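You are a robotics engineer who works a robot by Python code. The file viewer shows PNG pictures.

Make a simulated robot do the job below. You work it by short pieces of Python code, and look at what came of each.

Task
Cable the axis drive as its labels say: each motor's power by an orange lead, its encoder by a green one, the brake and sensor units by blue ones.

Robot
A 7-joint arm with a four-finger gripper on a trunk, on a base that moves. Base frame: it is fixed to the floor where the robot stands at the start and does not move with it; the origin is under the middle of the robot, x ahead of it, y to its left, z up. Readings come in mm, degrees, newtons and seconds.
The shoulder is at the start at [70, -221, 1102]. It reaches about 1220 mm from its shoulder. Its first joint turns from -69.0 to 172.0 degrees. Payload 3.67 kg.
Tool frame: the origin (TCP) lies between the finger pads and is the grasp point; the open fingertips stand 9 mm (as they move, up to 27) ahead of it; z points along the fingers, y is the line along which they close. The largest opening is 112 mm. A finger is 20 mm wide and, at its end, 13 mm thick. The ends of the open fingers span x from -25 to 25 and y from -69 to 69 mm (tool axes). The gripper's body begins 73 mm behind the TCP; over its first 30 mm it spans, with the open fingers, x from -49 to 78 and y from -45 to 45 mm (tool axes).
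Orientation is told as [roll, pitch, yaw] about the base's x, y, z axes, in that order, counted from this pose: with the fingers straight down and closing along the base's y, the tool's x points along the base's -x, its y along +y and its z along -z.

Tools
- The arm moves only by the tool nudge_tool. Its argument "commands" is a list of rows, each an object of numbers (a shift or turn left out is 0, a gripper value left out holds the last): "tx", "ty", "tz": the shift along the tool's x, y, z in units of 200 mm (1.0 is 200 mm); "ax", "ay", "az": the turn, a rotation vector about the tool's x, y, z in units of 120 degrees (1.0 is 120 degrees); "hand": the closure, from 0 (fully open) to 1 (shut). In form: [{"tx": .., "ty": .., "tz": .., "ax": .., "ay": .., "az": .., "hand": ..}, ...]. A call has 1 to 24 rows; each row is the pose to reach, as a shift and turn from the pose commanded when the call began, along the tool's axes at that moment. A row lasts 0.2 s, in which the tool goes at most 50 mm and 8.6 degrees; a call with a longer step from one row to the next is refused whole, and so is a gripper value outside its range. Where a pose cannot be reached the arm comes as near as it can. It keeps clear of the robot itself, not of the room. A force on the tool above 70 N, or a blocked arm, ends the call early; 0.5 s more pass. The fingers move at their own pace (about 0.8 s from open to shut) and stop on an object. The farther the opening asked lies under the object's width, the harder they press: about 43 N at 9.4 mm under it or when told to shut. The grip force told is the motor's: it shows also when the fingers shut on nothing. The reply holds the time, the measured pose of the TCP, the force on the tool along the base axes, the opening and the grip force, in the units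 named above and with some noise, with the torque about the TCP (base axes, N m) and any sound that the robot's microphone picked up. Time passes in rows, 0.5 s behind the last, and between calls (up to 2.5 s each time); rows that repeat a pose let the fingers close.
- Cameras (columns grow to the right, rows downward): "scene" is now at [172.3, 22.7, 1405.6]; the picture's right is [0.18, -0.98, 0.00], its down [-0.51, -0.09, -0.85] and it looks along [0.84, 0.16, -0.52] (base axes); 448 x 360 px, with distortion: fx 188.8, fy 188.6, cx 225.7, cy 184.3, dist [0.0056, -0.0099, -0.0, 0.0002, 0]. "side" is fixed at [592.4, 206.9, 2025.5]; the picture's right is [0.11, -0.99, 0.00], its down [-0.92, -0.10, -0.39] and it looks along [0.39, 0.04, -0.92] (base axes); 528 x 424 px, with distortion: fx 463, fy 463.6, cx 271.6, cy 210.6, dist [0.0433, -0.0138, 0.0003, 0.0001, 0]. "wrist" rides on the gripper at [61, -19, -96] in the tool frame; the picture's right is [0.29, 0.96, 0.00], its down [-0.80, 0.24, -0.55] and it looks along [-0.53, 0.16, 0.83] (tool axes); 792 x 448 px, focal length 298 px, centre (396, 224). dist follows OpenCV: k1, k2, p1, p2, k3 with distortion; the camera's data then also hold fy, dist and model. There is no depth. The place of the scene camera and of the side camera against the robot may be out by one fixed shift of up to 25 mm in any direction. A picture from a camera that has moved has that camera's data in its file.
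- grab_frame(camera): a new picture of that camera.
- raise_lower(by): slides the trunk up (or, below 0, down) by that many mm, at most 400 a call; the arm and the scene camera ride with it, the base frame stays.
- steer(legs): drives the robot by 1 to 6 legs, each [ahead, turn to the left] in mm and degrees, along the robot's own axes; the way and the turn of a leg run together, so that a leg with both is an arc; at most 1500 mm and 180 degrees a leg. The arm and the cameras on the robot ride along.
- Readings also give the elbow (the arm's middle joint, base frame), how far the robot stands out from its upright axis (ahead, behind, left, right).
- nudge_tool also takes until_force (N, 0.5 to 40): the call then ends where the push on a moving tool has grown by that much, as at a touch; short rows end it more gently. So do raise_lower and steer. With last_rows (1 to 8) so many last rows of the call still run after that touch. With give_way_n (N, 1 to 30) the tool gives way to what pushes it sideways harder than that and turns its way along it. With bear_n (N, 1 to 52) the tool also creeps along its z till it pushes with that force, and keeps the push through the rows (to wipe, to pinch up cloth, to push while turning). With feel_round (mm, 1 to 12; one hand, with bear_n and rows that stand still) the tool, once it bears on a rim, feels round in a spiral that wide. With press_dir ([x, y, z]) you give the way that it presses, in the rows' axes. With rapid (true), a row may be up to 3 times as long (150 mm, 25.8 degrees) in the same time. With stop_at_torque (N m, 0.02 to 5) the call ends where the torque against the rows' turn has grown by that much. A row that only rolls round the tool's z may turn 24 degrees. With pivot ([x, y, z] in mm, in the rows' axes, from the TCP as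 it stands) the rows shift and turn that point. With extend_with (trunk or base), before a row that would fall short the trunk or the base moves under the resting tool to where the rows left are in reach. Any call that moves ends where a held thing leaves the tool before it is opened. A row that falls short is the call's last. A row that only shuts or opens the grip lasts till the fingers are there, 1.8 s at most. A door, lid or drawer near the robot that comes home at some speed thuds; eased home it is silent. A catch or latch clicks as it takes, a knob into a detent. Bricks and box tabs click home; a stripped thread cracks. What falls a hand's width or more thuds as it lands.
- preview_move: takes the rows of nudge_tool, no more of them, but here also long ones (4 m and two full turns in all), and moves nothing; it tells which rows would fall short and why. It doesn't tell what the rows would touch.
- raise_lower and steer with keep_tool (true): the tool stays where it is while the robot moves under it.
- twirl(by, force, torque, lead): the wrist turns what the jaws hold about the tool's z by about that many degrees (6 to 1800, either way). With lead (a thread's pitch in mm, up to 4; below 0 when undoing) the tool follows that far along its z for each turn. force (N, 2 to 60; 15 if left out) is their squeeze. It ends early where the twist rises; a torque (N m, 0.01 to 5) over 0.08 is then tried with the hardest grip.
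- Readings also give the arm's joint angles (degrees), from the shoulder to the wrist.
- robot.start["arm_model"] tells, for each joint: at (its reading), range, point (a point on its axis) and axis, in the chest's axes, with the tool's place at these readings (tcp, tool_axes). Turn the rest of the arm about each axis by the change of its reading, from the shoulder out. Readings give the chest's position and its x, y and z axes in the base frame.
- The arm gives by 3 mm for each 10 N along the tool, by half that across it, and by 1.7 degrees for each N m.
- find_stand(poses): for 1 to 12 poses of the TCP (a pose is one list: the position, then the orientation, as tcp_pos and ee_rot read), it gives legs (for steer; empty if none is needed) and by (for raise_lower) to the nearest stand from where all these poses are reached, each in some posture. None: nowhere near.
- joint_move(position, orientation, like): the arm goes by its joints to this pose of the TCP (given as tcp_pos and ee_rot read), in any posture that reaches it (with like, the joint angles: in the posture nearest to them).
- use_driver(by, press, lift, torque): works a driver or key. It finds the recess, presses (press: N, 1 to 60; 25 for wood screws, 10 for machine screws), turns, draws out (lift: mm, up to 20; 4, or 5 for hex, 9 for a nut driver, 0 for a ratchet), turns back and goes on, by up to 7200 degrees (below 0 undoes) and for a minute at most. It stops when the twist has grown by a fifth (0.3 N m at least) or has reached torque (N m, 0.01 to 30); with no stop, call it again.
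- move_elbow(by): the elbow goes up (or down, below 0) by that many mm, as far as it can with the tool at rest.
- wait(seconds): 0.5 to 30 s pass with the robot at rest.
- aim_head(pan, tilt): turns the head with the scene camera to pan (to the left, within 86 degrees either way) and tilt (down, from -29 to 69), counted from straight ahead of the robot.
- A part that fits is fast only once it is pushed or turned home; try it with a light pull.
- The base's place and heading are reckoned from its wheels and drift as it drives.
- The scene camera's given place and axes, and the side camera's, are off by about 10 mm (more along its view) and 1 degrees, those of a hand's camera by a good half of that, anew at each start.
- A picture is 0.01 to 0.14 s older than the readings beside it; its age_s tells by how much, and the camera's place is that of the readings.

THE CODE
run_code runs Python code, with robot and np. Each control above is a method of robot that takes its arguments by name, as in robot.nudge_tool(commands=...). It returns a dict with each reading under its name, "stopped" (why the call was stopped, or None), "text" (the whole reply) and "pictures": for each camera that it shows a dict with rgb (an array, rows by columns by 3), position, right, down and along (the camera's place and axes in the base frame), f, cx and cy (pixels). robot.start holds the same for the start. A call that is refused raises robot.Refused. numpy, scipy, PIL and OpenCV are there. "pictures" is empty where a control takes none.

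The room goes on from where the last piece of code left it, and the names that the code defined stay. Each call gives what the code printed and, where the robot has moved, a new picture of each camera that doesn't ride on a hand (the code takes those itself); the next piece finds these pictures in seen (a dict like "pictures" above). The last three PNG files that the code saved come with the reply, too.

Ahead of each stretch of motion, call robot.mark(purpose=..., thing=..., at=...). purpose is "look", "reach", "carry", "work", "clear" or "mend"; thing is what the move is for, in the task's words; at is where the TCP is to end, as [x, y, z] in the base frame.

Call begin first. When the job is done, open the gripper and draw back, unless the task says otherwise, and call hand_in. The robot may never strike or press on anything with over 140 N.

Request:
begin()

```text
The code runs in /workdir/runs/start0.
time: 0.0
tcp_pos: [393.1, 367.7, 1230.6]
ee_rot: [0.0, 0.1, -0.1]
contact_force: [-0.9, -1.1, 0.3]
torque: [-0.03, -0.02, 0.0]
width: 112.3
grasp_force: 0.0
joint angles: [122.2, -9.9, 104.0, 90.3, 121.9, 96.5, -74.0]
elbow: [492.8, -98.0, 1379.3]
trunk travel left (down, up): [-550.0, 290.0]
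robot x, y, heading: [-0.8, -0.9, -0.0]
stands out: [585.0, 280.0, 446.0, 300.0]
chest position: [0.8, 0.8, 1101.7]
chest axes: [[1.0, 0.0, -0.0002], [0.0, 1.0, 0.0], [0.0002, 0.0, 1.0]]
head pan, tilt: [10.5, 31.3]
at 0 s; pictures: scene, side
```

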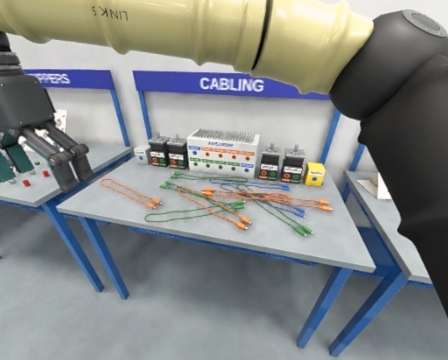

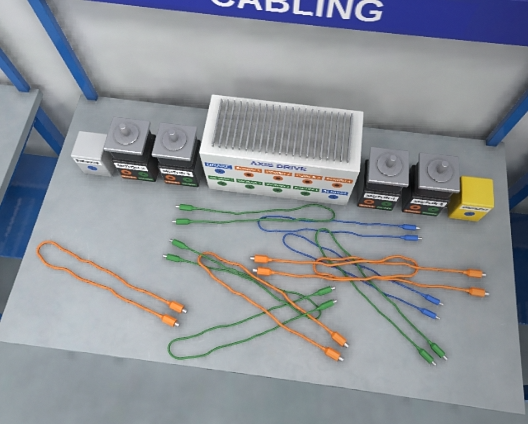

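```python
from PIL import Image
import cv2, json
print(robot.start.keys())
print(robot.start['arm_model'])
for k,v in robot.start['pictures'].items():
    print(k,{a:(b if a!='rgb' else b.shape) for a,b in v.items()})
r=robot.grab_frame(camera='wrist')
print(r['text'])
w=r['pictures']['wrist']
print({a:(b if a!='rgb' else b.shape) for a,b in w.items()})
Image.fromarray(w['rgb']).save('w.png')
s=robot.start['pictures']['side']['rgb']
Image.fromarray(s).resize((528*3,424*3),Image.LANCZOS).save('s.png')
s=robot.start['pictures']['scene']['rgb']
Image.fromarray(s[110:290,40:400]).resize((360*4,180*4),Image.LANCZOS).save('sc.png')
```

```text
dict_keys(['stopped', 'text', 'time', 'tcp_pos', 'ee_rot', 'contact_force', 'torque', 'width', 'grasp_force', 'joint angles', 'elbow', 'trunk travel left (down, up)', 'robot x, y, heading', 'stands out', 'chest position', 'chest axes', 'head pan, tilt', 'pictures', 'arm_model'])
{'at': [122.15, -9.89, 103.97, 90.28, 121.86, 96.48, -73.97], 'range': [[-66.0, 170.0], [-23.0, 147.0], [-147.0, 147.0], [2.0, 144.0], [-164.0, 164.0], [-115.0, 115.0], [-172.0, 172.0]], 'point': [[69.8, -136.2, 0.1], [69.8, -221.5, 0.1], [199.9, -194.7, 81.9], [493.6, -97.2, 277.0], [482.1, 55.9, 313.6], [392.8, 367.7, 350.5], [392.8, 367.7, 295.5]], 'axis': [[0.0, -1.0, 0.0], [0.5323, 0.0, -0.8465], [0.834, 0.1717, 0.5244], [-0.4815, -0.2378, 0.8436], [-0.2736, 0.9552, 0.1131], [-0.9614, -0.2753, -0.0006], [0.0005, 0.0005, -1.0]], 'slides': [False, False, False, False, False, False, False], 'tcp': [392.9, 367.8, 129.0], 'tool_axes': [[-1.0, 0.001, -0.0005], [0.001, 1.0, 0.0005], [0.0005, 0.0005, -1.0]]}
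scene {'position': array([ 172.3,   22.7, 1405.6]), 'right': array([ 0.1825, -0.9832,  0.    ]), 'down': array([-0.5111, -0.0949, -0.8542]), 'along': array([ 0.8399,  0.1559, -0.5199]), 'f': 188.8, 'cx': 225.7, 'cy': 184.3, 'fy': 188.6, 'dist': array([ 0.0056, -0.0099, -0.    ,  0.0002,  0.    ]), 'model': 'radial', 'age_s': 0.043, 'rgb': (360, 448, 3)}
wrist {'position': array([ 332.1,  349. , 1326.9]), 'right': array([-2.858e-01,  9.583e-01,  2.000e-04]), 'down': array([0.7969, 0.2376, 0.5554]), 'along': array([ 0.5322,  0.1589, -0.8316]), 'f': 298.2, 'cx': 396.0, 'cy': 224.0, 'age_s': 0.019, 'rgb': (448, 792, 3)}
side {'position': array([ 592.4,  206.9, 2025.5]), 'right': array([ 0.1051, -0.9945,  0.    ]), 'down': array([-0.916 , -0.0968, -0.3893]), 'along': array([ 0.3872,  0.0409, -0.9211]), 'f': 463.0, 'cx': 271.6, 'cy': 210.6, 'fy': 463.6, 'dist': array([ 0.0433, -0.0138,  0.0003,  0.0001,  0.    ]), 'model': 'radial', 'age_s': 0.034, 'rgb': (424, 528, 3)}
taken
{'position': array([ 332.1,  349. , 1326.9]), 'right': array([-2.858e-01,  9.583e-01,  2.000e-04]), 'down': array([0.7969, 0.2376, 0.5554]), 'along': array([ 0.5322,  0.1589, -0.8316]), 'f': 298.2, 'cx': 396.0, 'cy': 224.0, 'age_s': 0.019, 'rgb': (448, 792, 3)}
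at 0 s; pictures: w.png, s.png, sc.png
```

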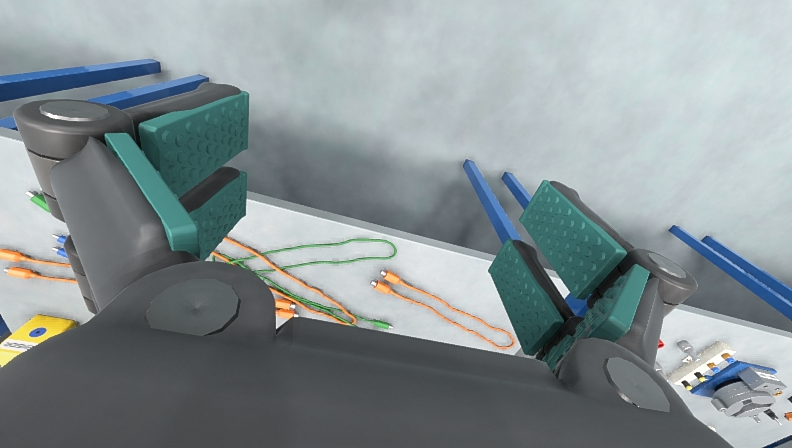

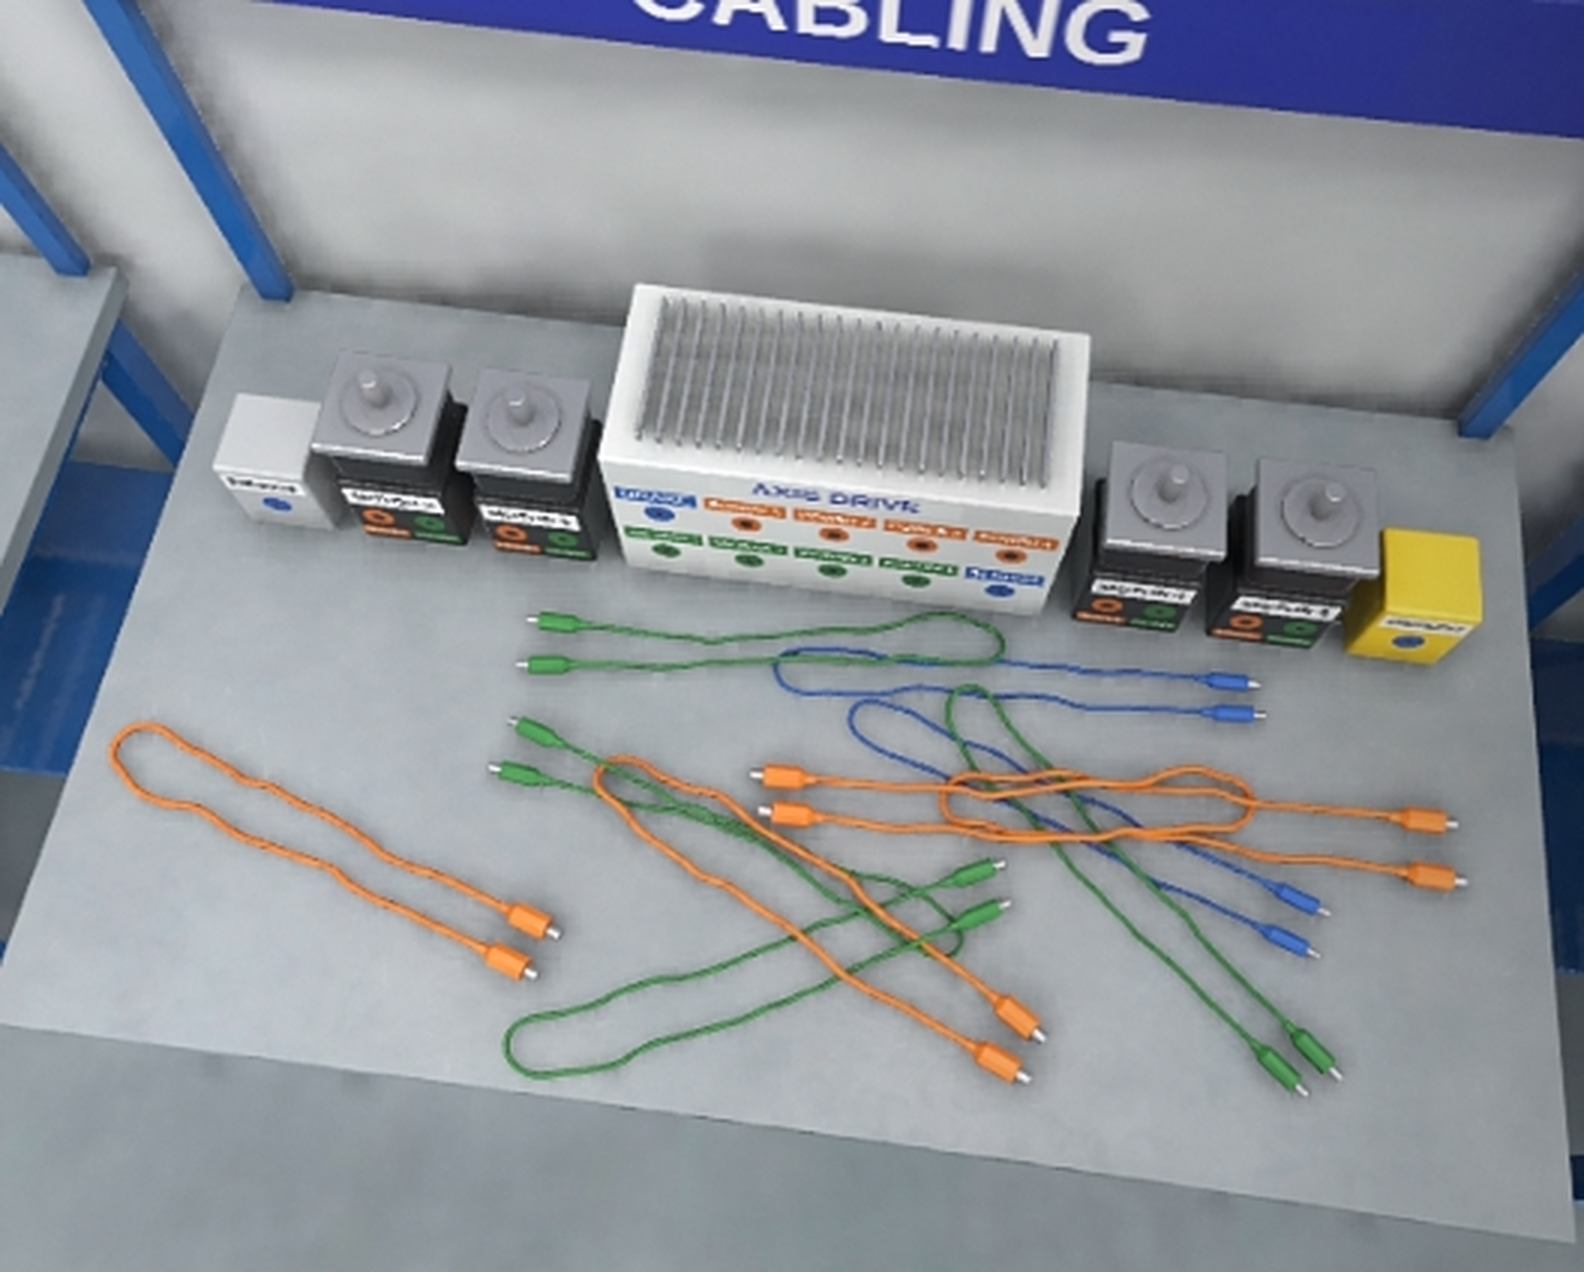

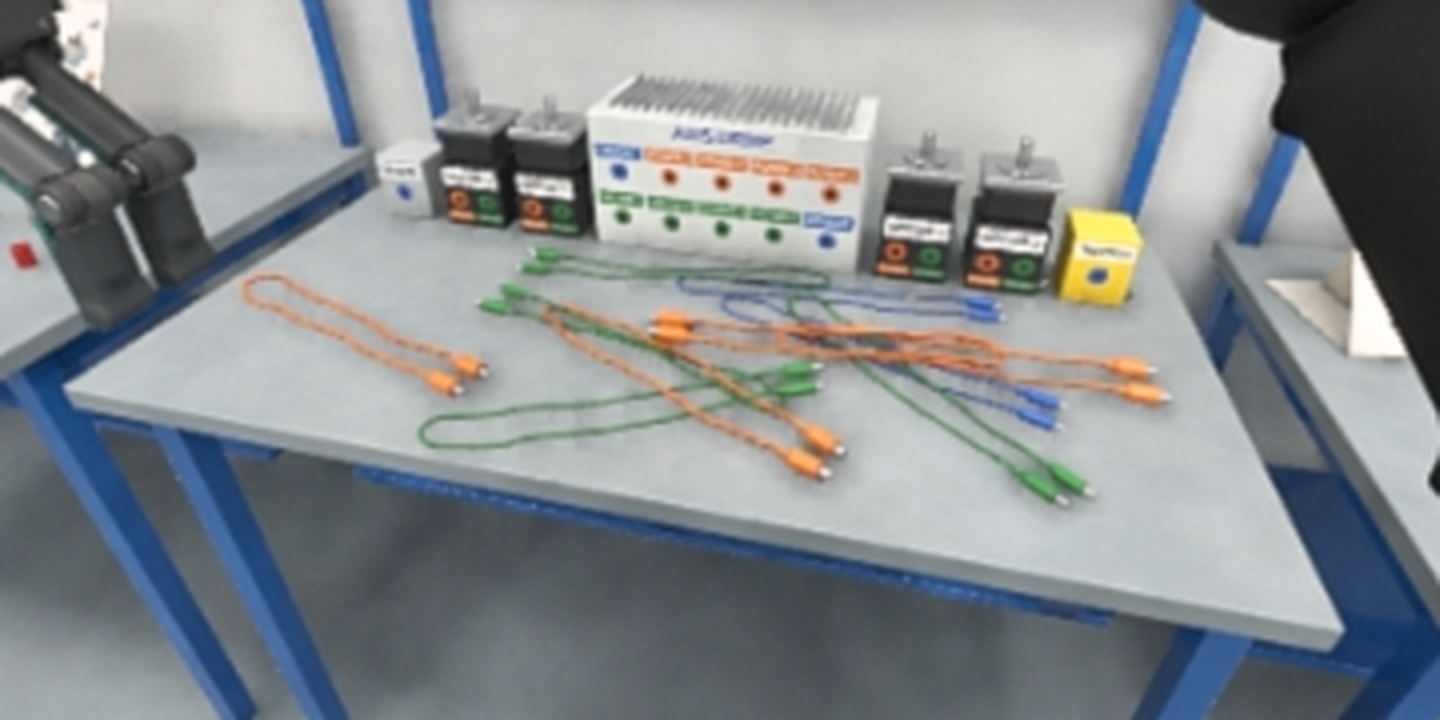

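```python
import numpy as np
from scipy.spatial.transform import Rotation as Rot
np.set_printoptions(precision=1,suppress=True,linewidth=160)
def K_of(p): return np.array([[p['f'],0,p['cx']],[0,p.get('fy',p['f']),p['cy']],[0,0,1.]])
def D_of(p): return np.array(p.get('dist',np.zeros(5)),float)
def Rc(p): return np.array([p['right'],p['down'],p['along']]).T
def ray(p,uv):
    n=cv2.undistortPoints(np.array([[uv]],float),K_of(p),D_of(p))[0,0]
    d=Rc(p)@np.array([n[0],n[1],1.]); return np.array(p['position'],float),d/np.linalg.norm(d)
def proj(p,X):
    X=np.atleast_2d(np.array(X,float)); c=(X-p['position'])@Rc(p)
    return cv2.projectPoints(c,np.zeros(3),np.zeros(3),K_of(p),D_of(p))[0][:,0].squeeze()
def tri(obs):
    A=np.zeros((3,3));b=np.zeros(3);rs=[]
    for p,uv in obs:
        o,d=ray(p,uv);M=np.eye(3)-np.outer(d,d);A+=M;b+=M@o;rs.append((o,d))
    X=np.linalg.solve(A,b)
    return X,[np.linalg.norm(np.cross(X-o,d)) for o,d in rs]
def onz(p,uv,z):
    o,d=ray(p,uv);return o+d*(z-o[2])/d[2]
def avg(cam,n=12):
    ps=[robot.grab_frame(camera=cam)['pictures'][cam] for i in range(n)]
    p=dict(ps[-1]);p['rgb']=np.mean([q['rgb'].astype(float) for q in ps],0).round().astype(np.uint8);return p
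def crop(p,x0,y0,x1,y1,k,name):
    im=p['rgb'] if isinstance(p,dict) else p
    Image.fromarray(im[y0:y1,x0:x1]).resize(((x1-x0)*k,(y1-y0)*k),Image.BICUBIC).save(name)
S0=avg('side');C0=avg('scene')
crop(S0,60,100,300,220,7,'a.png');crop(S0,270,110,510,230,7,'b.png');crop(C0,125,120,335,200,8,'c.png')
sf=lambda u,v:((u+.5)/3-.5,(v+.5)/3-.5)
cf=lambda u,v:((u+.5)/4-.5+40,(v+.5)/4-.5+110)
pairs={'brakeU':((277,503),(404,191)),'mA_p':((379,519),(460,201)),'mA_e':((431,524),(489,205)),'mB_p':((511,533),(534,209)),'mB_e':((563,539),(565,212)),
'd00':((659,513),(619,171)),'d01':((746,524),(670,176)),'d02':((834,535),(722,182)),'d03':((922,545),(776,188)),'d04':((1011,556),(830,194)),
'd10':((666,550),(622,216)),'d11':((749,560),(672,222)),'d12':((832,570),(722,228)),'d13':((916,580),(773,234)),'d14':((1000,590),(826,241)),
'mC_p':((1107,605),(895,251)),'mC_e':((1160,611),(931,256)),'mD_p':((1245,622),(987,263)),'mD_e':((1299,628),(1023,268)),'sens':((1407,641),(1098,275)),
'o1a':((530,921),(468,366)),'o1b':((508,961),(444,383)),'o2a':((1018,1017),(822,438)),'o2b':((998,1061),(806,463)),'o3a':((1425,821),(1130,367)),'o3b':((1432,877),(1144,393)),
'g4a':((1316,1053),(1070,479)),'g4b':((1281,1069),(1041,487)),'tabFR':((1574,1241),(1341,629)),'tabBL':((243,285),(380,180))}
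for k,(a,b) in pairs.items():
    X,e=tri([(S0,sf(*a)),(C0,cf(*b))]);print(k,X,np.array(e))
```

```text
brakeU [1119.1  727.7  951.2] [5.7 5.7]
mA_p [1118.1  639.1  942.3] [7.2 7.2]
mA_e [1119.9  594.3  938.6] [7.5 7.5]
mB_p [1118.8  522.8  938.4] [8. 8.]
mB_e [1118.6  475.7  937.4] [9.3 9.3]
d00 [1115.4  384.1 1009.3] [8.2 8.2]
d01 [1113.6  310.9 1007.8] [9. 9.]
d02 [1112.5  237.6 1004.7] [9.3 9.3]
d03 [1112.5  163.9 1001.4] [10.1 10.1]
d04 [1110.9   90.5  998.9] [9.9 9.9]
d10 [1115.5  385.5  940.1] [7.9 7.9]
d11 [1115.1  311.9  936.9] [8.8 8.8]
d12 [1114.2  238.8  934.2] [9.1 9.1]
d13 [1113.1  165.4  931.8] [8.9 8.9]
d14 [1112.9   91.4  927.6] [9.4 9.4]
mC_p [1110.6   -2.9  922. ] [10. 10.]
mC_e [1111.2  -50.5  918.4] [11.1 11.1]
mD_p [1109.2 -124.3  915.9] [11.2 11.2]
mD_e [1109.6 -171.3  912.7] [11.1 11.1]
sens [1106.2 -263.9  913.2] [12.4 12.4]
o1a [792.7 458.1 896.5] [2.5 2.5]
o1b [759.9 469.6 895.6] [2.8 2.8]
o2a [760.9  56.9 882.1] [5.6 5.6]
o2b [726.5  69.9 877.4] [6.3 6.3]
o3a [ 959.1 -282.2  873.4] [9.6 9.6]
o3b [ 911.5 -285.6  872.4] [10.1 10.1]
g4a [ 759.8 -183.6  869.7] [8.1 8.1]
g4b [ 744.8 -155.4  868.6] [7.4 7.4]
tabFR [ 644.3 -379.7  849.3] [8.8 8.8]
tabBL [1380.5  908.6  855.3] [39.8 39.8]
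at 0 s; pictures: a.png, b.png, c.png
```

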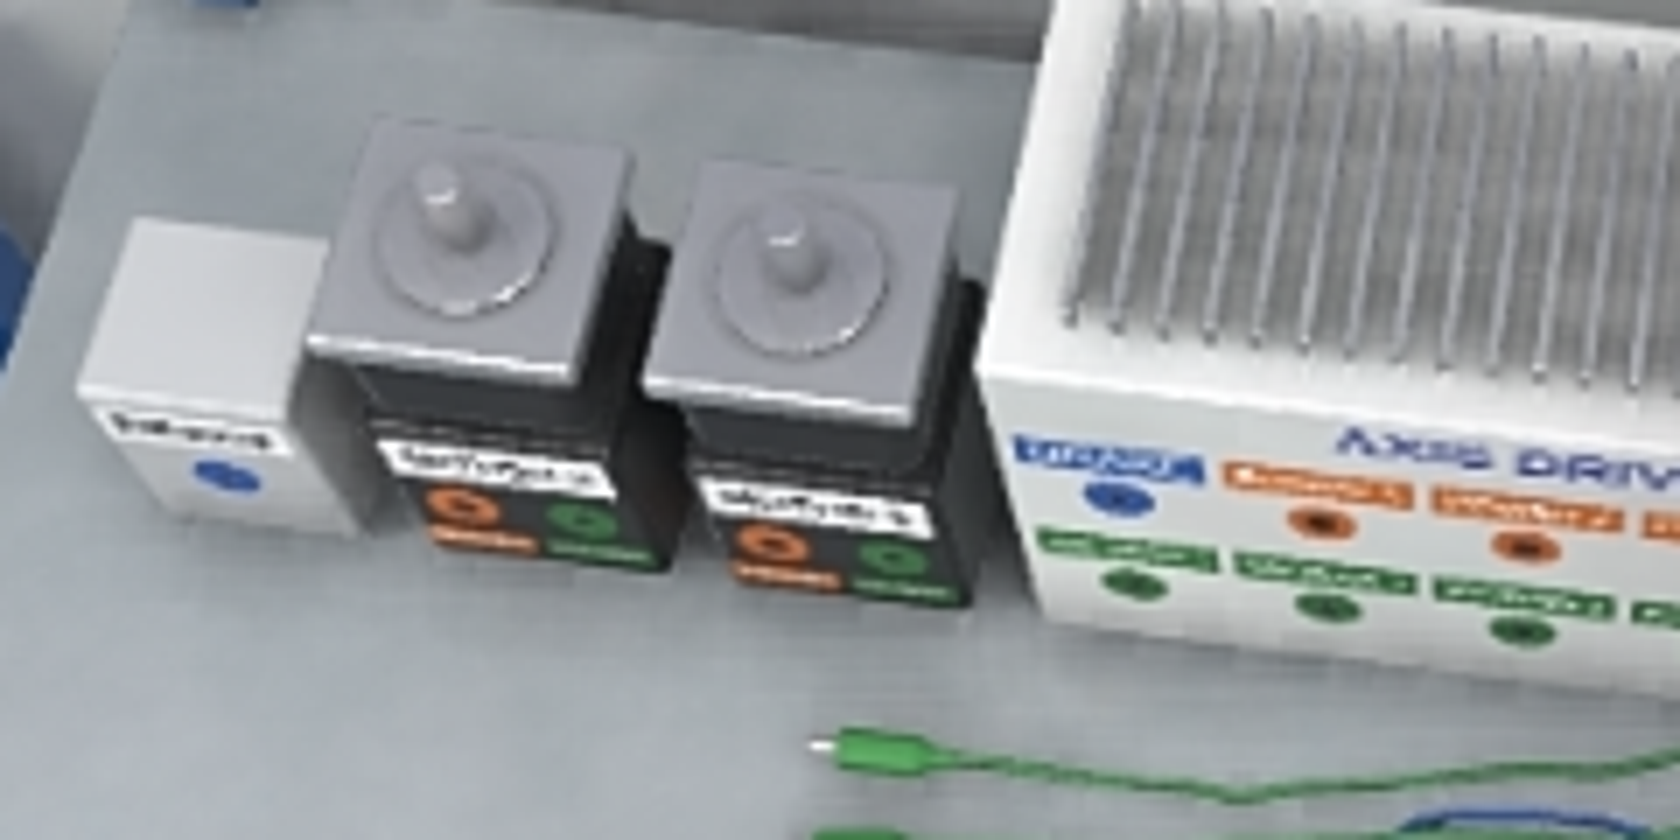

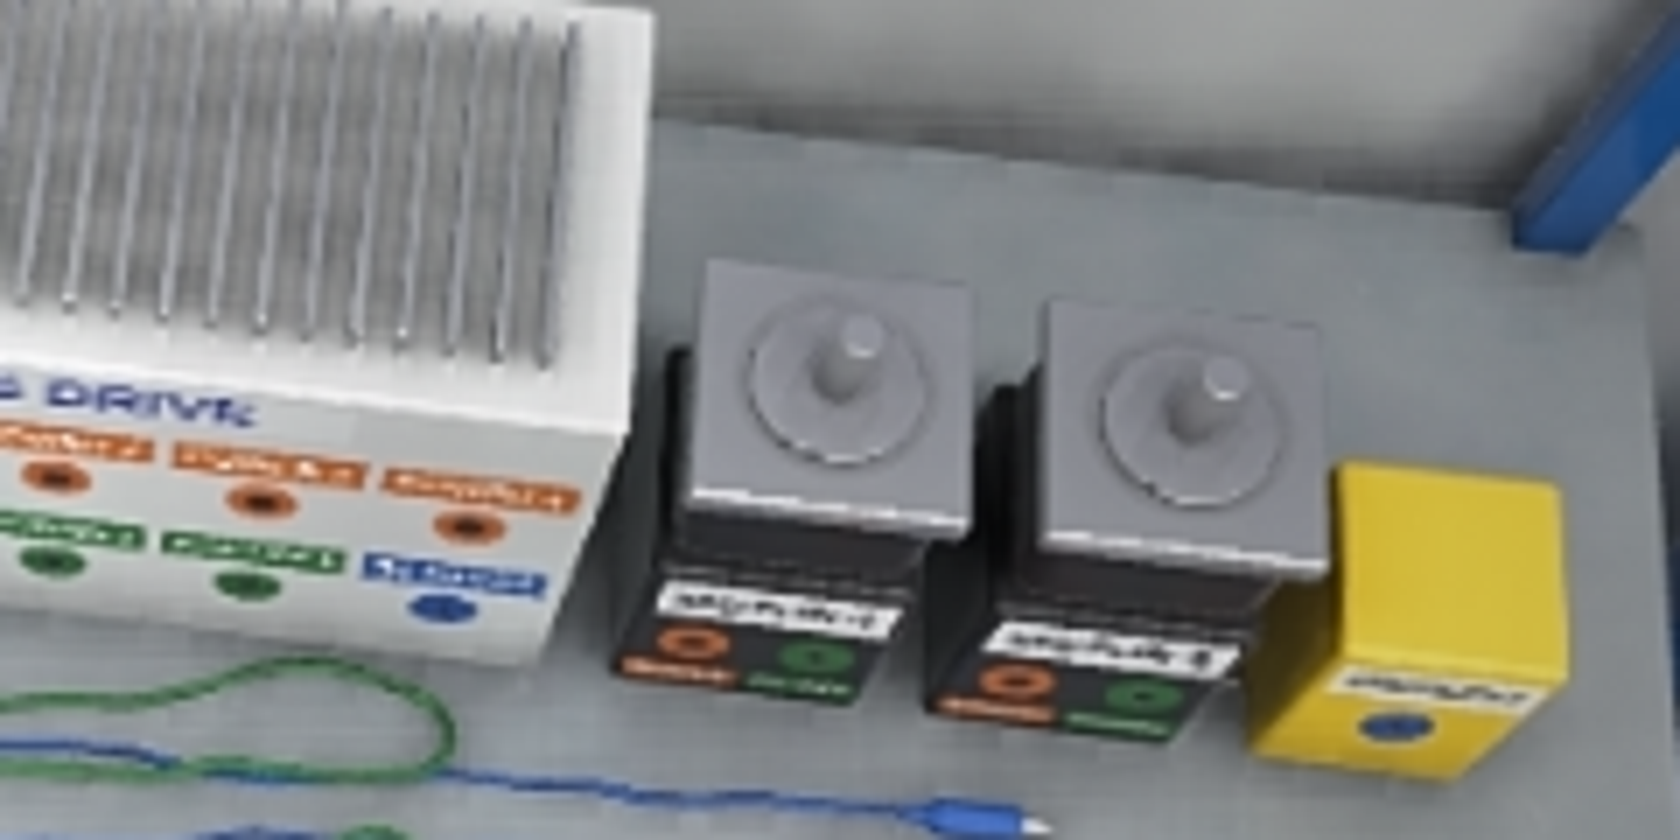

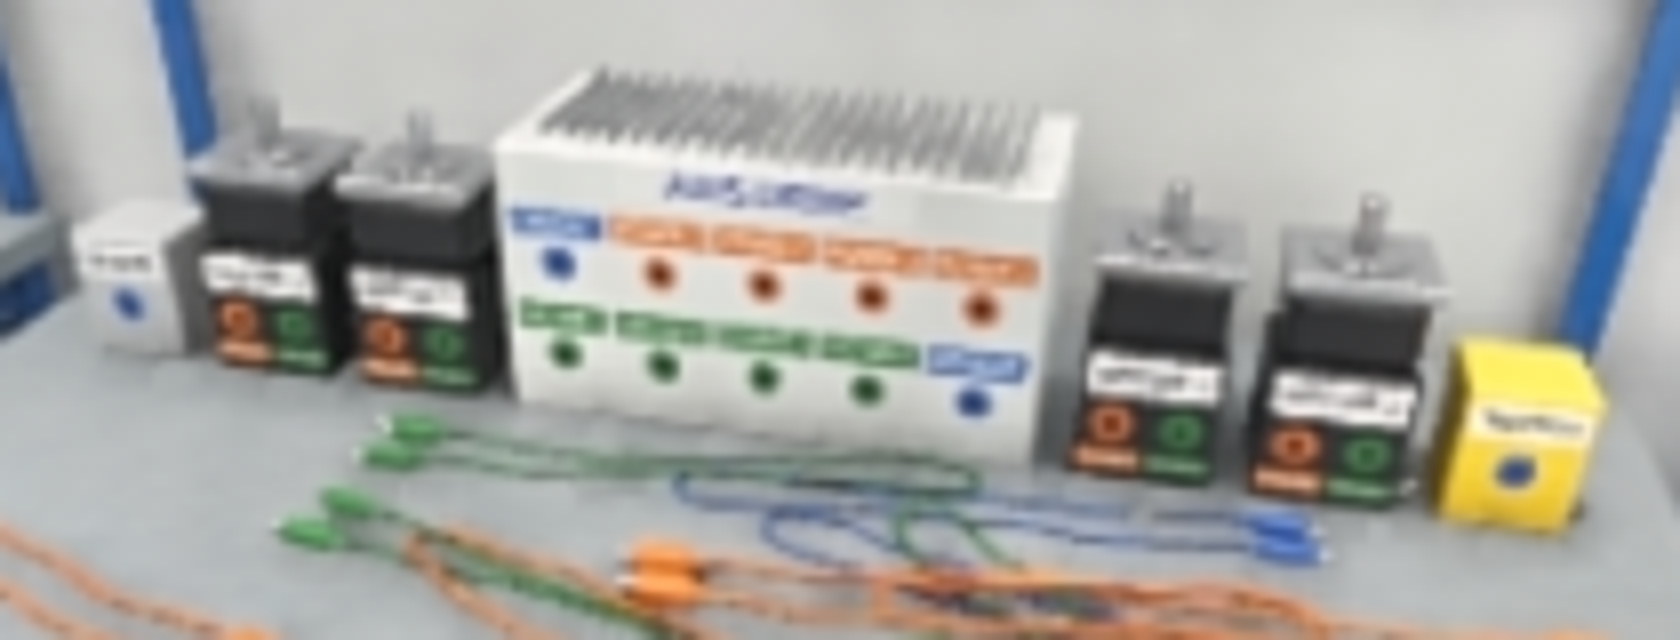

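```python
from scipy.optimize import least_squares
AM=robot.start['arm_model']
q0=np.array(AM['at']);PT=np.array(AM['point']);AX=np.array(AM['axis']);AX/=np.linalg.norm(AX,axis=1)[:,None]
RNG=np.array(AM['range']);T0p=np.array(AM['tcp']);T0R=np.array(AM['tool_axes']).T
def fk(q,allp=False):
    R=np.eye(3);t=np.zeros(3);pts=[];axs=[]
    for i in range(7):
        pts.append(R@PT[i]+t);axs.append(R@AX[i])
        Ri=Rot.from_rotvec(AX[i]*np.radians(q[i]-q0[i])).as_matrix()
        t=t+R@(PT[i]-Ri@PT[i]);R=R@Ri
    if allp: return R@T0p+t,R@T0R,np.array(pts),np.array(axs)
    return R@T0p+t,R@T0R
R0=np.diag([-1.,1,-1])
def Rof(rpy): return Rot.from_euler('xyz',rpy,degrees=True).as_matrix()@R0
def rpy_of(R): return Rot.from_matrix(R@R0.T).as_euler('xyz',degrees=True)
print(fk(np.zeros(7),True))
# rough adjustment of the two fixed cameras
def adj(p,d):
    q=dict(p);R=Rot.from_rotvec(np.radians(d[3:])).as_matrix()@Rc(p)
    q['position']=np.array(p['position'])+d[:3];q['right'],q['down'],q['along']=R.T;return q
keys=[k for k in pairs if k!='tabBL']
def res(x):
    a=adj(S0,x[:6]);b=adj(C0,x[6:12]);r=[];P={}
    for k in keys:
        X,e=tri([(a,sf(*pairs[k][0])),(b,cf(*pairs[k][1]))]);P[k]=X
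        r+=list((proj(a,X)-sf(*pairs[k][0]))/.4)+list((proj(b,X)-cf(*pairs[k][1]))/.4)
    for g in (['mA_p','mA_e','mB_p','mB_e','mC_p','mC_e','mD_p','mD_e'],['d0%d'%i for i in range(5)],['d1%d'%i for i in range(5)],['o1a','o1b','o2a','o2b','o3a','o3b']):
        z=np.array([P[k][2] for k in g]);r+=list((z-z.mean())/1.5)
    r+=list(x[:3]/15)+list(x[3:6]/1)+list(x[6:9]/15)+list(x[9:]/1)
    res.P=P
    return np.array(r)
o=least_squares(res,np.zeros(12));print(o.x,o.cost);res(o.x)
for k,v in res.P.items():print(k,v)
SA=adj(S0,o.x[:6])
zt=res.P['o1a'][2]-10
for uv in [(0,1022),(1574,1241),(1515,430),(243,285)]: print(onz(SA,sf(*uv),zt))
```

```text
(array([   70.1,  -221.6, -1221.3]), array([[-1.,  0.,  0.],
       [ 0.,  1., -0.],
       [-0., -0., -1.]]), array([[   69.8,  -136.2,     0.1],
       [   69.8,  -221.5,     0.1],
       [   69.8,  -221.5,  -155.9],
       [   33.3,  -221.5,  -519.9],
       [   70. ,  -221.5,  -673.4],
       [   70. ,  -221.5,  -999.8],
       [   70.1,  -221.6, -1054.8]]), array([[ 0., -1.,  0.],
       [-1.,  0., -0.],
       [ 0., -0., -1.],
       [-0.,  1., -0.],
       [ 0., -0., -1.],
       [ 0., -1.,  0.],
       [ 0., -0., -1.]]))
[-6.  -6.2  1.6 -0.1  0.4 -0.5  6.   6.2 -1.6 -0.9  0.4  0.6] 11.859593160336786
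brakeU [1113.4  727.2  934.4]
mA_p [1110.1  636.6  928.6]
mA_e [1110.8  591.   926.5]
mB_p [1108.   518.6  928.8]
mB_e [1106.8  471.2  929.4]
d00 [1102.5  379.9 1003.1]
d01 [1099.2  306.8 1004. ]
d02 [1096.4  233.9 1003.4]
d03 [1094.9  160.9 1002.4]
d04 [1091.9   88.5 1002.4]
d10 [1101.6  380.5  935.2]
d11 [1099.5  307.   934.7]
d12 [1097.   234.4  934.5]
d13 [1094.3  161.8  934.7]
d14 [1092.7   88.9  933.1]
mC_p [1088.6   -3.5  930.7]
mC_e [1088.5  -50.   928.6]
mD_p [1085.2 -121.7  928.6]
mD_e [1084.7 -167.3  927. ]
sens [1080.1 -256.8  930.3]
o1a [779.4 450.8 895.1]
o1b [746.9 462.2 894.3]
o2a [742.5  54.4 896.8]
o2b [708.6  67.  892.9]
o3a [ 934.7 -274.   894.7]
o3b [ 888.  -277.1  894.6]
g4a [ 739.7 -178.2  892.4]
g4b [ 725.1 -150.9  891. ]
tabFR [ 626.3 -365.1  881. ]
[666.1 851.  885.1]
[ 626.2 -363.1  885.1]
[1325.8 -387.7  885.1]
[1370.3  840.4  885.1]
at 0 s; pictures: none, as the robot has not moved
```

```python
def ik(p,R,q,n=60,null=0.0):
    q=np.array(q,float);mid=RNG.mean(1);half=(RNG[:,1]-RNG[:,0])/2
    for it in range(n):
        t,Rr,pts,axs=fk(q,True)
        e=np.r_[(p-t)/300,Rot.from_matrix(R@Rr.T).as_rotvec()]
        J=np.vstack([np.cross(axs,t-pts).T/300,axs.T])
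        Ji=J.T@np.linalg.inv(J@J.T+1e-4*np.eye(6))
        dq=Ji@e
        if null:
            u=(q-mid)/half;dq+=(np.eye(7)-Ji@J)@(-null*u**5)
        m=np.abs(dq).max()
        if m>.3:dq*=.3/m
        q=np.clip(q+np.degrees(dq),RNG[:,0],RNG[:,1])
    t,Rr,pts,axs=fk(q,True)
    return q,np.linalg.norm(p-t),pts
plg={'O1a':((530,921),(555,933)),'O1b':((508,961),(531,973)),'O2a':((1018,1017),(1040,1037)),'O2b':((998,1061),(1024,1078)),
'O3a':((1425,821),(1452,824)),'O3b':((1432,877),(1460,882)),'O4a':((783,776),(756,774)),'O4b':((791,813),(764,811)),
'G1a':((558,622),(533,620)),'G1b':((547,665),(523,665)),'G2a':((536,732),(513,721)),'G2b':((517,773),(495,768)),
'G3a':((976,872),(999,865)),'G3b':((983,914),(1006,905)),'G4a':((1316,1053),(1336,1074)),'G4b':((1281,1069),(1302,1090)),
'B1a':((1229,682),(1253,684)),'B1b':((1235,713),(1259,715)),'B2a':((1300,899),(1324,911)),'B2b':((1289,941),(1313,953))}
PL={}
for k,(a,b) in plg.items():
    A=onz(SA,sf(*a),893);B=onz(SA,sf(*b),893);PL[k]=(A,np.degrees(np.arctan2(*(B-A)[1::-1])));print(k,A,round(PL[k][1]),np.linalg.norm(B-A).round(1))
SK={k:res.P[k] for k in keys[:20]}
poses=[(A+[0,0,20],Rof([0,0,y])) for A,y in PL.values()]+[(v+[-50,0,20],Rof([0,-6,-2])) for v in SK.values()]+[(np.array([900,230,1100.]),Rof([0,-6,0]))]
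import itertools,time
t0=time.time()
for hd,sz in itertools.product([0,20,40],[1102,1250,1350]):
    Rb=Rot.from_euler('z',hd,degrees=True).as_matrix();ch=np.array([320,260,sz])-Rb@np.array([70,-221.5,0])
    Q=[];E=[];El=[]
    for p,R in poses[::2]+[poses[-2]]:
        q,e,pts=ik(Rb.T@(p-ch),Rb.T@R,[70,40,70,90,-70,-80,0],40,.3);Q.append(q);E.append(e);El.append(pts[3,2]+sz)
    Q=np.array(Q);print(hd,sz,ch[:2],'err',round(max(E),1),'min',Q.min(0).round(),'max',Q.max(0).round(),'elb',round(min(El)),round(max(El)))
print(time.time()-t0)
```

```text
O1a [780.2 450.7 893. ] -109 23.1
O1b [747.1 462.5 893. ] -111 21.4
O2a [743.1  53.7 893. ] -127 22.3
O2b [708.4  67.9 893. ] -117 23.2
O3a [ 935.2 -275.6  893. ] -91 21.8
O3b [ 888.4 -277.8  893. ] -95 22.2
O4a [920.9 259.4 893. ] 91 23.0
O4b [889.6 249.3 893. ] 91 22.7
G1a [1042.2  472.5  893. ] 91 22.3
G1b [1001.   475.2  893. ] 96 20.9
G2a [939.4 474.1 893. ] 70 22.7
G2b [901.9 483.6 893. ] 82 19.4
G3a [855.   92.5 893. ] -68 20.1
G3b [821.2  85.1 893. ] -63 20.5
G4a [ 739.6 -178.   893. ] -134 20.2
G4b [ 724.9 -150.6  893. ] -132 20.7
B1a [1043.1 -117.1  893. ] -90 20.5
B1b [1015.  -121.7  893. ] -89 20.3
B2a [ 859.3 -170.7  893. ] -113 20.4
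B2b [ 824.4 -160.5  893. ] -112 20.1
0 1102 [250.  481.5] err 0.0 min [ 94.  -8.  21.  70. -89. -94. -33.] max [155. 100.  90. 132.  -5. -25. 172.] elb 1098 1553
0 1250 [250.  481.5] err 0.1 min [  77.   -3.   50.   70. -104.  -89.  -30.] max [123.  99.  89. 131. -75. -60. 172.] elb 1151 1411
0 1350 [250.  481.5] err 0.0 min [  43.   -4.   50.   66. -126. -105.  -28.] max [116.  95. 115. 126. -75. -55. 172.] elb 1028 1471
20 1102 [178.5 444.2] err 0.2 min [  82.    5.    6.   70.  -93.  -99. -172.] max [154. 120. 100. 132. -17. -26. 147.] elb 1096 1550
20 1250 [178.5 444.2] err 0.0 min [  70.   15.   52.   70. -100.  -88. -172.] max [121. 117.  91. 131. -71. -62. 172.] elb 1222 1367
20 1350 [178.5 444.2] err 0.1 min [  52.   13.   51.   66. -116.  -90. -172.] max [113. 112. 108. 126. -75. -55. 172.] elb 1153 1425
40 1102 [124.  384.7] err 0.1 min [  56.   34.   49.   70.  -94. -113. -172.] max [125. 140. 106. 132. -66. -73. 114.] elb 1096 1279
40 1250 [124.  384.7] err 0.1 min [  52.   34.   49.   70.  -97.  -96. -172.] max [113. 136.  94. 131. -72. -55. 115.] elb 1238 1412
40 1350 [124.  384.7] err 0.1 min [  27.   33.   33.   66. -102.  -85. -172.] max [113. 128.  99. 126. -68. -36. 117.] elb 1335 1526
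8.27770471572876
at 0 s; pictures: none, as the robot has not moved
```

```python
def aik(p,R,sw):
    # chest-frame pose, swivel sw (0 elbow right, +90 up, -90 down)
    S=np.array([69.8,-221.5,0.1]);W=p-R[:,2]*221.5;d=np.linalg.norm(W-S);u=(W-S)/d
    a=np.hypot(520,36.5);b=np.hypot(480,36.5)
    if d>995: return None
    l=(a*a-b*b+d*d)/(2*d);h=np.sqrt(max(a*a-l*l,0))
    r=np.cross(u,[0,0,1.]);r/=np.linalg.norm(r);up=np.cross(r,u)
    n=r*np.cos(np.radians(sw))+up*np.sin(np.radians(sw));E=S+u*l+n*h
    yax=np.cross(W-E,E-S);yax/=np.linalg.norm(yax)   # elbow axis (+y at zero)
    ua=Rot.from_rotvec(-yax*np.arctan2(36.5,520)).apply((E-S)/a)
    fa=Rot.from_rotvec(yax*np.arctan2(36.5,480)).apply((W-E)/b)
    Ru=np.array([np.cross(yax,-ua),yax,-ua]).T
    e=Rot.from_matrix(Ru).as_euler('YXZ',degrees=True);sols=[]
    Rf=np.array([np.cross(yax,-fa),yax,-fa]).T
    w=Rot.from_matrix(Rf.T@R@R0.T).as_euler('ZYZ',degrees=True)
    j4=np.degrees(np.arccos(ua@fa));wr=lambda x:(x+180)%360-180
    for ee in (e,[e[0]+180,180-e[1],e[2]+180]):
        q=np.array([wr(-ee[0]),wr(-ee[1]),wr(-ee[2]),j4,wr(-w[0]),-w[1],wr(-w[2])]);sols.append(q)
    sols.sort(key=lambda q:-marg(q));return sols[0],E
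def marg(q): return np.minimum(q-RNG[:,0],RNG[:,1]-q).min()
q,E=aik(np.array([600,-200,-300.]),Rof([0,0,20]),-20);print(q,fk(q)[0],rpy_of(fk(q)[1]))
def scan(hd,sh,p,R,verbose=False):
    Rb=Rot.from_euler('z',hd,degrees=True).as_matrix();ch=np.array(sh,float)-Rb@np.array([70,-221.5,0]);out=[]
    for sw in range(-90,91,15):
        s=aik(Rb.T@(p-ch),Rb.T@R,sw)
        if s is None: out.append(-99);continue
        out.append(marg(s[0]))
        if verbose: print(sw,s[0].round(),(Rb@s[1]+ch).round())
    return np.array(out).round().astype(int)
for hd,sh in [(0,(320,260,1390)),(20,(320,260,1390)),(20,(320,300,1300)),(0,(300,320,1300)),(0,(300,320,1100)),(20,(300,320,1100))]:
    print(hd,sh)
    for k in ['O1b','O2a','G1a']: print('  ',k,scan(hd,sh,PL[k][0]+[0,0,20],Rof([0,0,PL[k][1]])))
    for k in ['brakeU','sens','d02']: print('  ',k,scan(hd,sh,SK[k]+[-50,0,20],Rof([0,-6,-2])))
scan(10,(320,300,1350),PL['O1b'][0]+[0,0,20],Rof([0,0,PL['O1b'][1]]),True)
```

```text
[  60.5   44.1  -62.1  107.1   71.7 -101.8   35.9] [ -74.4 -685.4 -365.7] [-39.  -14.6 168.6]
0 (320, 260, 1390)
   O1b [ -4  -2   3  -2  -5   2   8  13  16   5  -5 -14 -23]
   O2a [ -4  -2   3  10  19  17  11   6   2  -5  -2   1 -16]
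   G1a [  9  10  13  18  25  32  39  37  22   9  -4 -17 -29]
   brakeU [ -3   2   7  10  13  14  14  12  10   6  -2 -14 -27]
   sens [ 20  21  23  27  32  38  44  45  28   8 -10 -14 -14]
   d02 [  1   2   6  12  20  28  38  38  20   5  -9 -22 -31]
20 (320, 260, 1390)
   O1b [ -4  -2   3  -2  -5   2   8  13  15   1 -11 -21 -31]
   O2a [ -4  -2   3  10  19  17  11   6   2  -1  -2   4 -16]
   G1a [  9  10  13  18  25  32  40  40  23   7  -7 -21 -29]
   brakeU [ 13  18  22  25  29  33  33  32  24  10  -4 -17 -31]
   sens [ 20  21  23  27  32  38  44  45  34   4 -10  -8 -11]
   d02 [  1   2   6  12  20  28  38  38  15  -1   3  -4 -16]
20 (320, 300, 1300)
   O1b [-16 -14  -8  -2  -5   1   6   9  11  -1 -10 -22 -33]
   O2a [-15 -13  -7   1  11  20  15  12  11  12  16  17 -16]
   G1a [ -1   1   4  10  17  26  35  39  21   5 -10 -18 -27]
   brakeU [  9  10  12  16  22  28  35  38  25  11  -3 -16 -30]
   sens [ 14  15  18  22  27  32  38  44  13   1   5  -2 -11]
   d02 [ -7  -6  -1   5  14  23  33  31   7  11   6  -3 -15]
0 (300, 320, 1300)
   O1b [-16 -13  -8   1  -7  -3   2   5   7   6  -5 -14 -23]
   O2a [-14 -12  -6   2  12  22  18  16   6  15  15   4 -16]
   G1a [  0   2   5  11  18  26  35  39  24   9  -4 -16 -29]
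   brakeU [  0   6  11  15  18  20  21  19  17  13   2 -11 -23]
   sens [ 18  19  21  24  29  33  36  36  24   5 -12 -11 -12]
   d02 [ -6  -4   0   7  15  24  33  37  19   2 -10 -18 -27]
0 (300, 320, 1100)
   O1b [-41 -37 -28 -16  -3   3   3   1  -3  -7   0  -9 -18]
   O2a [-37 -34 -25 -14  -2  10  17  19  23  18   6  -5 -16]
   G1a [-16 -14 -10  -3   5  14  23  32  26  12  -1 -14 -26]
   brakeU [ -4  -3  -1   4  10  16  21  21  19  15   8  -4 -17]
   sens [  5   6   8  12  16  21  27  30  10   4   6  -4 -12]
   d02 [-20 -18 -13  -6   2  12  21  31  17   1 -11 -20 -28]
20 (300, 320, 1100)
   O1b [-41 -37 -28 -16  -3   3   3   1  -3  -7  -8 -20 -31]
   O2a [-37 -34 -25 -14  -2  10  17  19  23  21  11   5 -16]
   G1a [-16 -14 -10  -3   5  14  23  32  18   2  -9 -18 -26]
   brakeU [ -4  -3  -1   4  10  16  24  31  27  13  -1 -15 -28]
   sens [  5   6   8  12  16  21  27  13  21  24  12  -4 -12]
   d02 [-20 -18 -13  -6   2  12  21  20  19  11   2  -7 -15]
-90 [  13.   -2.  -11.  111.    0. -124.  132.] [395. 329. 835.]
-75 [  16.    9.  -20.  111.   16. -122.  147.] [440. 226. 848.]
-60 [  21.   20.  -31.  111.   31. -117.  161.] [495. 136. 887.]
-45 [  29.   29.  -43.  111.   43. -109.  172.] [554.  62. 949.]
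-30 [  40.   37.  -58.  111.   53. -100. -179.] [ 614.   12. 1030.]
-15 [  54.   41.  -76.  111.   61.  -89. -172.] [ 671.  -13. 1124.]
0 [  69.   42.  -96.  111.   68.  -77. -167.] [ 720.   -9. 1225.]
15 [  84.   39. -115.  111.   74.  -65. -162.] [ 760.   21. 1326.]
30 [  96.   32. -131.  111.   80.  -53. -159.] [ 786.   77. 1421.]
45 [ 105.   23. -145.  111.   86.  -40. -157.] [ 797.  155. 1501.]
60 [ 111.   13. -156.  111.   94.  -27. -157.] [ 793.  249. 1564.]
75 [ 115.    2. -166.  111.  108.  -14. -164.] [ 773.  353. 1603.]
90 [ 117.  -10. -175.  111. -180.   -5.  132.] [ 739.  459. 1616.]
at 0 s; pictures: none, as the robot has not moved
```

```python
def aik(p,R,sw):
    S=np.array([69.8,-221.5,0.1]);W=p-R[:,2]*221.5;d=np.linalg.norm(W-S);u=(W-S)/d
    a=np.hypot(520,36.5);b=np.hypot(480,36.5)
    if d>995: return None
    l=(a*a-b*b+d*d)/(2*d);h=np.sqrt(max(a*a-l*l,0))
    r=np.cross(u,[0,0,1.]);r/=np.linalg.norm(r);up=np.cross(r,u)
    n=r*np.cos(np.radians(sw))+up*np.sin(np.radians(sw));E=S+u*l+n*h
    yax=np.cross(E-S,W-E);yax/=np.linalg.norm(yax)
    ua=Rot.from_rotvec(-yax*np.arctan2(36.5,520)).apply((E-S)/a)
    fa=Rot.from_rotvec(yax*np.arctan2(36.5,480)).apply((W-E)/b)
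    Ru=np.array([np.cross(yax,-ua),yax,-ua]).T
    e=Rot.from_matrix(Ru).as_euler('YXZ',degrees=True);sols=[]
    Rf=np.array([np.cross(yax,-fa),yax,-fa]).T
    w=Rot.from_matrix(Rf.T@R@R0.T).as_euler('ZYZ',degrees=True)
    j4=np.degrees(np.arccos(ua@fa));wr=lambda x:(x+180)%360-180
    for ee in (e,[e[0]+180,180-e[1],e[2]+180]):
        q=np.array([wr(-ee[0]),wr(-ee[1]),wr(-ee[2]),j4,wr(-w[0]),-w[1],wr(-w[2])]);sols.append(q)
    sols.sort(key=lambda q:-marg(q));return sols[0],E
q,E=aik(np.array([600,-200,-300.]),Rof([0,0,20]),60);print(q,fk(q)[0],rpy_of(fk(q)[1]))
def scan(hd,sh,p,R,verbose=False):
    Rb=Rot.from_euler('z',hd,degrees=True).as_matrix();ch=np.array(sh,float)-Rb@np.array([70,-221.5,0]);out=[]
    for sw in range(0,121,15):
        s=aik(Rb.T@(p-ch),Rb.T@R,sw)
        if s is None: out.append(-99);continue
        out.append(marg(s[0]))
        if verbose: print(sw,s[0].round(),(Rb@s[1]+ch).round())
    return np.array(out).round().astype(int)
for hd,sh in [(30,(280,260,1100)),(45,(280,260,1100)),(60,(280,260,1100)),(45,(280,260,1250)),(70,(280,260,1250))]:
    print(hd,sh)
    for k in ['O1b','O2a','G1a','G4a','O3a','O4b']: print('  ',k,scan(hd,sh,PL[k][0]+[0,0,20],Rof([0,0,PL[k][1]])))
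    for k in ['brakeU','sens','d02']: print('  ',k,scan(hd,sh,SK[k]+[-50,0,20],Rof([0,-6,-2])))
scan(35,(280,260,1100),PL['O1b'][0]+[0,0,20],Rof([0,0,PL['O1b'][1]]),True)
```

```text
[135.2  23.5  18.8 123.8 -66.1 -32.8  39.7] [ 600.3 -200.  -299.9] [-0. -0. 20.]
30 (280, 260, 1100)
   O1b [14 12  9  3 -7  9 16 13  1]
   O2a [ 1  3  6 12  5 -4  6 16 16]
   G1a [23 34 43 41 37 36 34 24 16]
   G4a [21 20 17 13  9  4  1 14 27]
   O3a [23 31 22 19 19 20 15 26 36]
   O4b [23 12  7  7 10 14 19 26 20]
   brakeU [23 31 39 42 36 29 22 14  7]
   sens [18  0 -1  2  6 13 21 30 39]
   d02 [22 27 17 14 15 18 22 27 25]
45 (280, 260, 1100)
   O1b [14 12  9  3 -7  9 15 17  9]
   O2a [ 1  3  6  8  2 -3  0 13 16]
   G1a [23 34 37 31 29 31 33 36 28]
   G4a [ 6  6  5  4  3  2  2  5 20]
   O3a [23 27 26 24 22 21 19 18 25]
   O4b [23  7 -2 -3 -1  6 14 23 30]
   brakeU [23 31 39 46 46 41 34 27 20]
   sens [27 34 32 29 26 24 22 20 28]
   d02 [-29 -27  -8  -3   3   9  16  24  33]
60 (280, 260, 1100)
   O1b [ 14  -6 -12  -9  -7   5  12  17  17]
   O2a [ 1  2  0 -1 -3 -5 -7  7 16]
   G1a [23 18 12 14 17 22 28 35 40]
   G4a [-9 -9 -8 -7 -5 -2  1  4  9]
   O3a [13 13 13 14 15 17 19 21 24]
   O4b [23 29 24 17 10  3  8 19 30]
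   brakeU [23 31 39 44 41 41 42 39 33]
   sens [22 21 20 20 21 21 22 24 25]
   d02 [22 13 10 11 11  4  9 19 29]
45 (280, 260, 1250)
   O1b [14 16 17 16 12 -2 18 18 14]
   O2a [ 1 -1 -2 -1  3 13  9 18 18]
   G1a [31 41 51 46 43 43 45 39 31]
   G4a [ 6  9 12 14 15 16 16 15 26]
   O3a [28 30 31 32 32 32 30 28 35]
   O4b [30 32  2  0 11 19 27 32 30]
   brakeU [32 39 47 55 50 43 35 28 21]
   sens [35 38 38 37 36 33 31 28 38]
   d02 [ 29 -10  -1   5  12  19  26  33  40]
70 (280, 260, 1250)
   O1b [14 16 17  6  4 -2 18 18 18]
   O2a [-7 -4 -2 -1  3  9 11 11 18]
   G1a [23 22 -3  9 18 26 34 42 50]
   G4a [-17 -16 -12  -7  -2   4  11  17  23]
   O3a [ 3  5  7 11 15 20 25 30 35]
   O4b [22 25 26 24 21 17 11 24 30]
   brakeU [32 39 47 51 48 48 50 51 45]
   sens [12 13 15 18 21 24 28 32 37]
   d02 [29 30 28 24 20 15 11 21 33]
0 [  96.   71.   88.  127.  -86.  -91. -158.] [ 720.  -18. 1120.]
15 [ 129.   66.   49.  127.  -81.  -78. -160.] [ 708.   -7. 1231.]
30 [ 146.   56.   27.  127.  -74.  -64. -163.] [ 684.   29. 1335.]
45 [ 153.   44.   14.  127.  -65.  -51. -169.] [ 652.   90. 1423.]
60 [ 155.   31.    5.  127.  -52.  -39. -179.] [ 612.  169. 1492.]
75 [155.  18.  -3. 127. -31. -30. 163.] [ 568.  263. 1535.]
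90 [154.   5. -10. 127.   0. -26. 134.] [ 523.  365. 1549.]
105 [151.  -7. -18. 127.  31. -30. 106.] [ 479.  468. 1535.]
120 [146. -19. -27. 127.  52. -39.  87.] [ 441.  564. 1492.]
at 0 s; pictures: none, as the robot has not moved
```

```python
robot.mark(purpose='look',thing='floor to the left',at=[393,368,1231])
r=robot.aim_head(pan=68,tilt=38)
print(r['text'])
C1=avg('scene',10)
crop(C1,0,0,448,360,3,'a.png')
print(proj(C1,r['tcp_pos']))
```

```text
time: 1.7
tcp_pos: [393.1, 367.7, 1230.6]
ee_rot: [0.0, 0.1, -0.1]
contact_force: [0.6, -0.8, -0.7]
torque: [-0.03, 0.01, 0.0]
width: 112.3
grasp_force: 0.1
joint angles: [122.2, -9.9, 104.0, 90.3, 121.9, 96.5, -74.0]
elbow: [492.8, -98.0, 1379.3]
trunk travel left (down, up): [-550.0, 290.0]
robot x, y, heading: [-0.8, -0.9, -0.0]
stands out: [585.0, 280.0, 446.0, 300.0]
chest position: [0.8, 0.8, 1101.7]
chest axes: [[1.0, 0.0, -0.0002], [0.0, 1.0, 0.0], [0.0002, 0.0, 1.0]]
head pan, tilt: [68.1, 38.1]
[316.7 139. ]
at 2 s; pictures: scene, side, a.png
```

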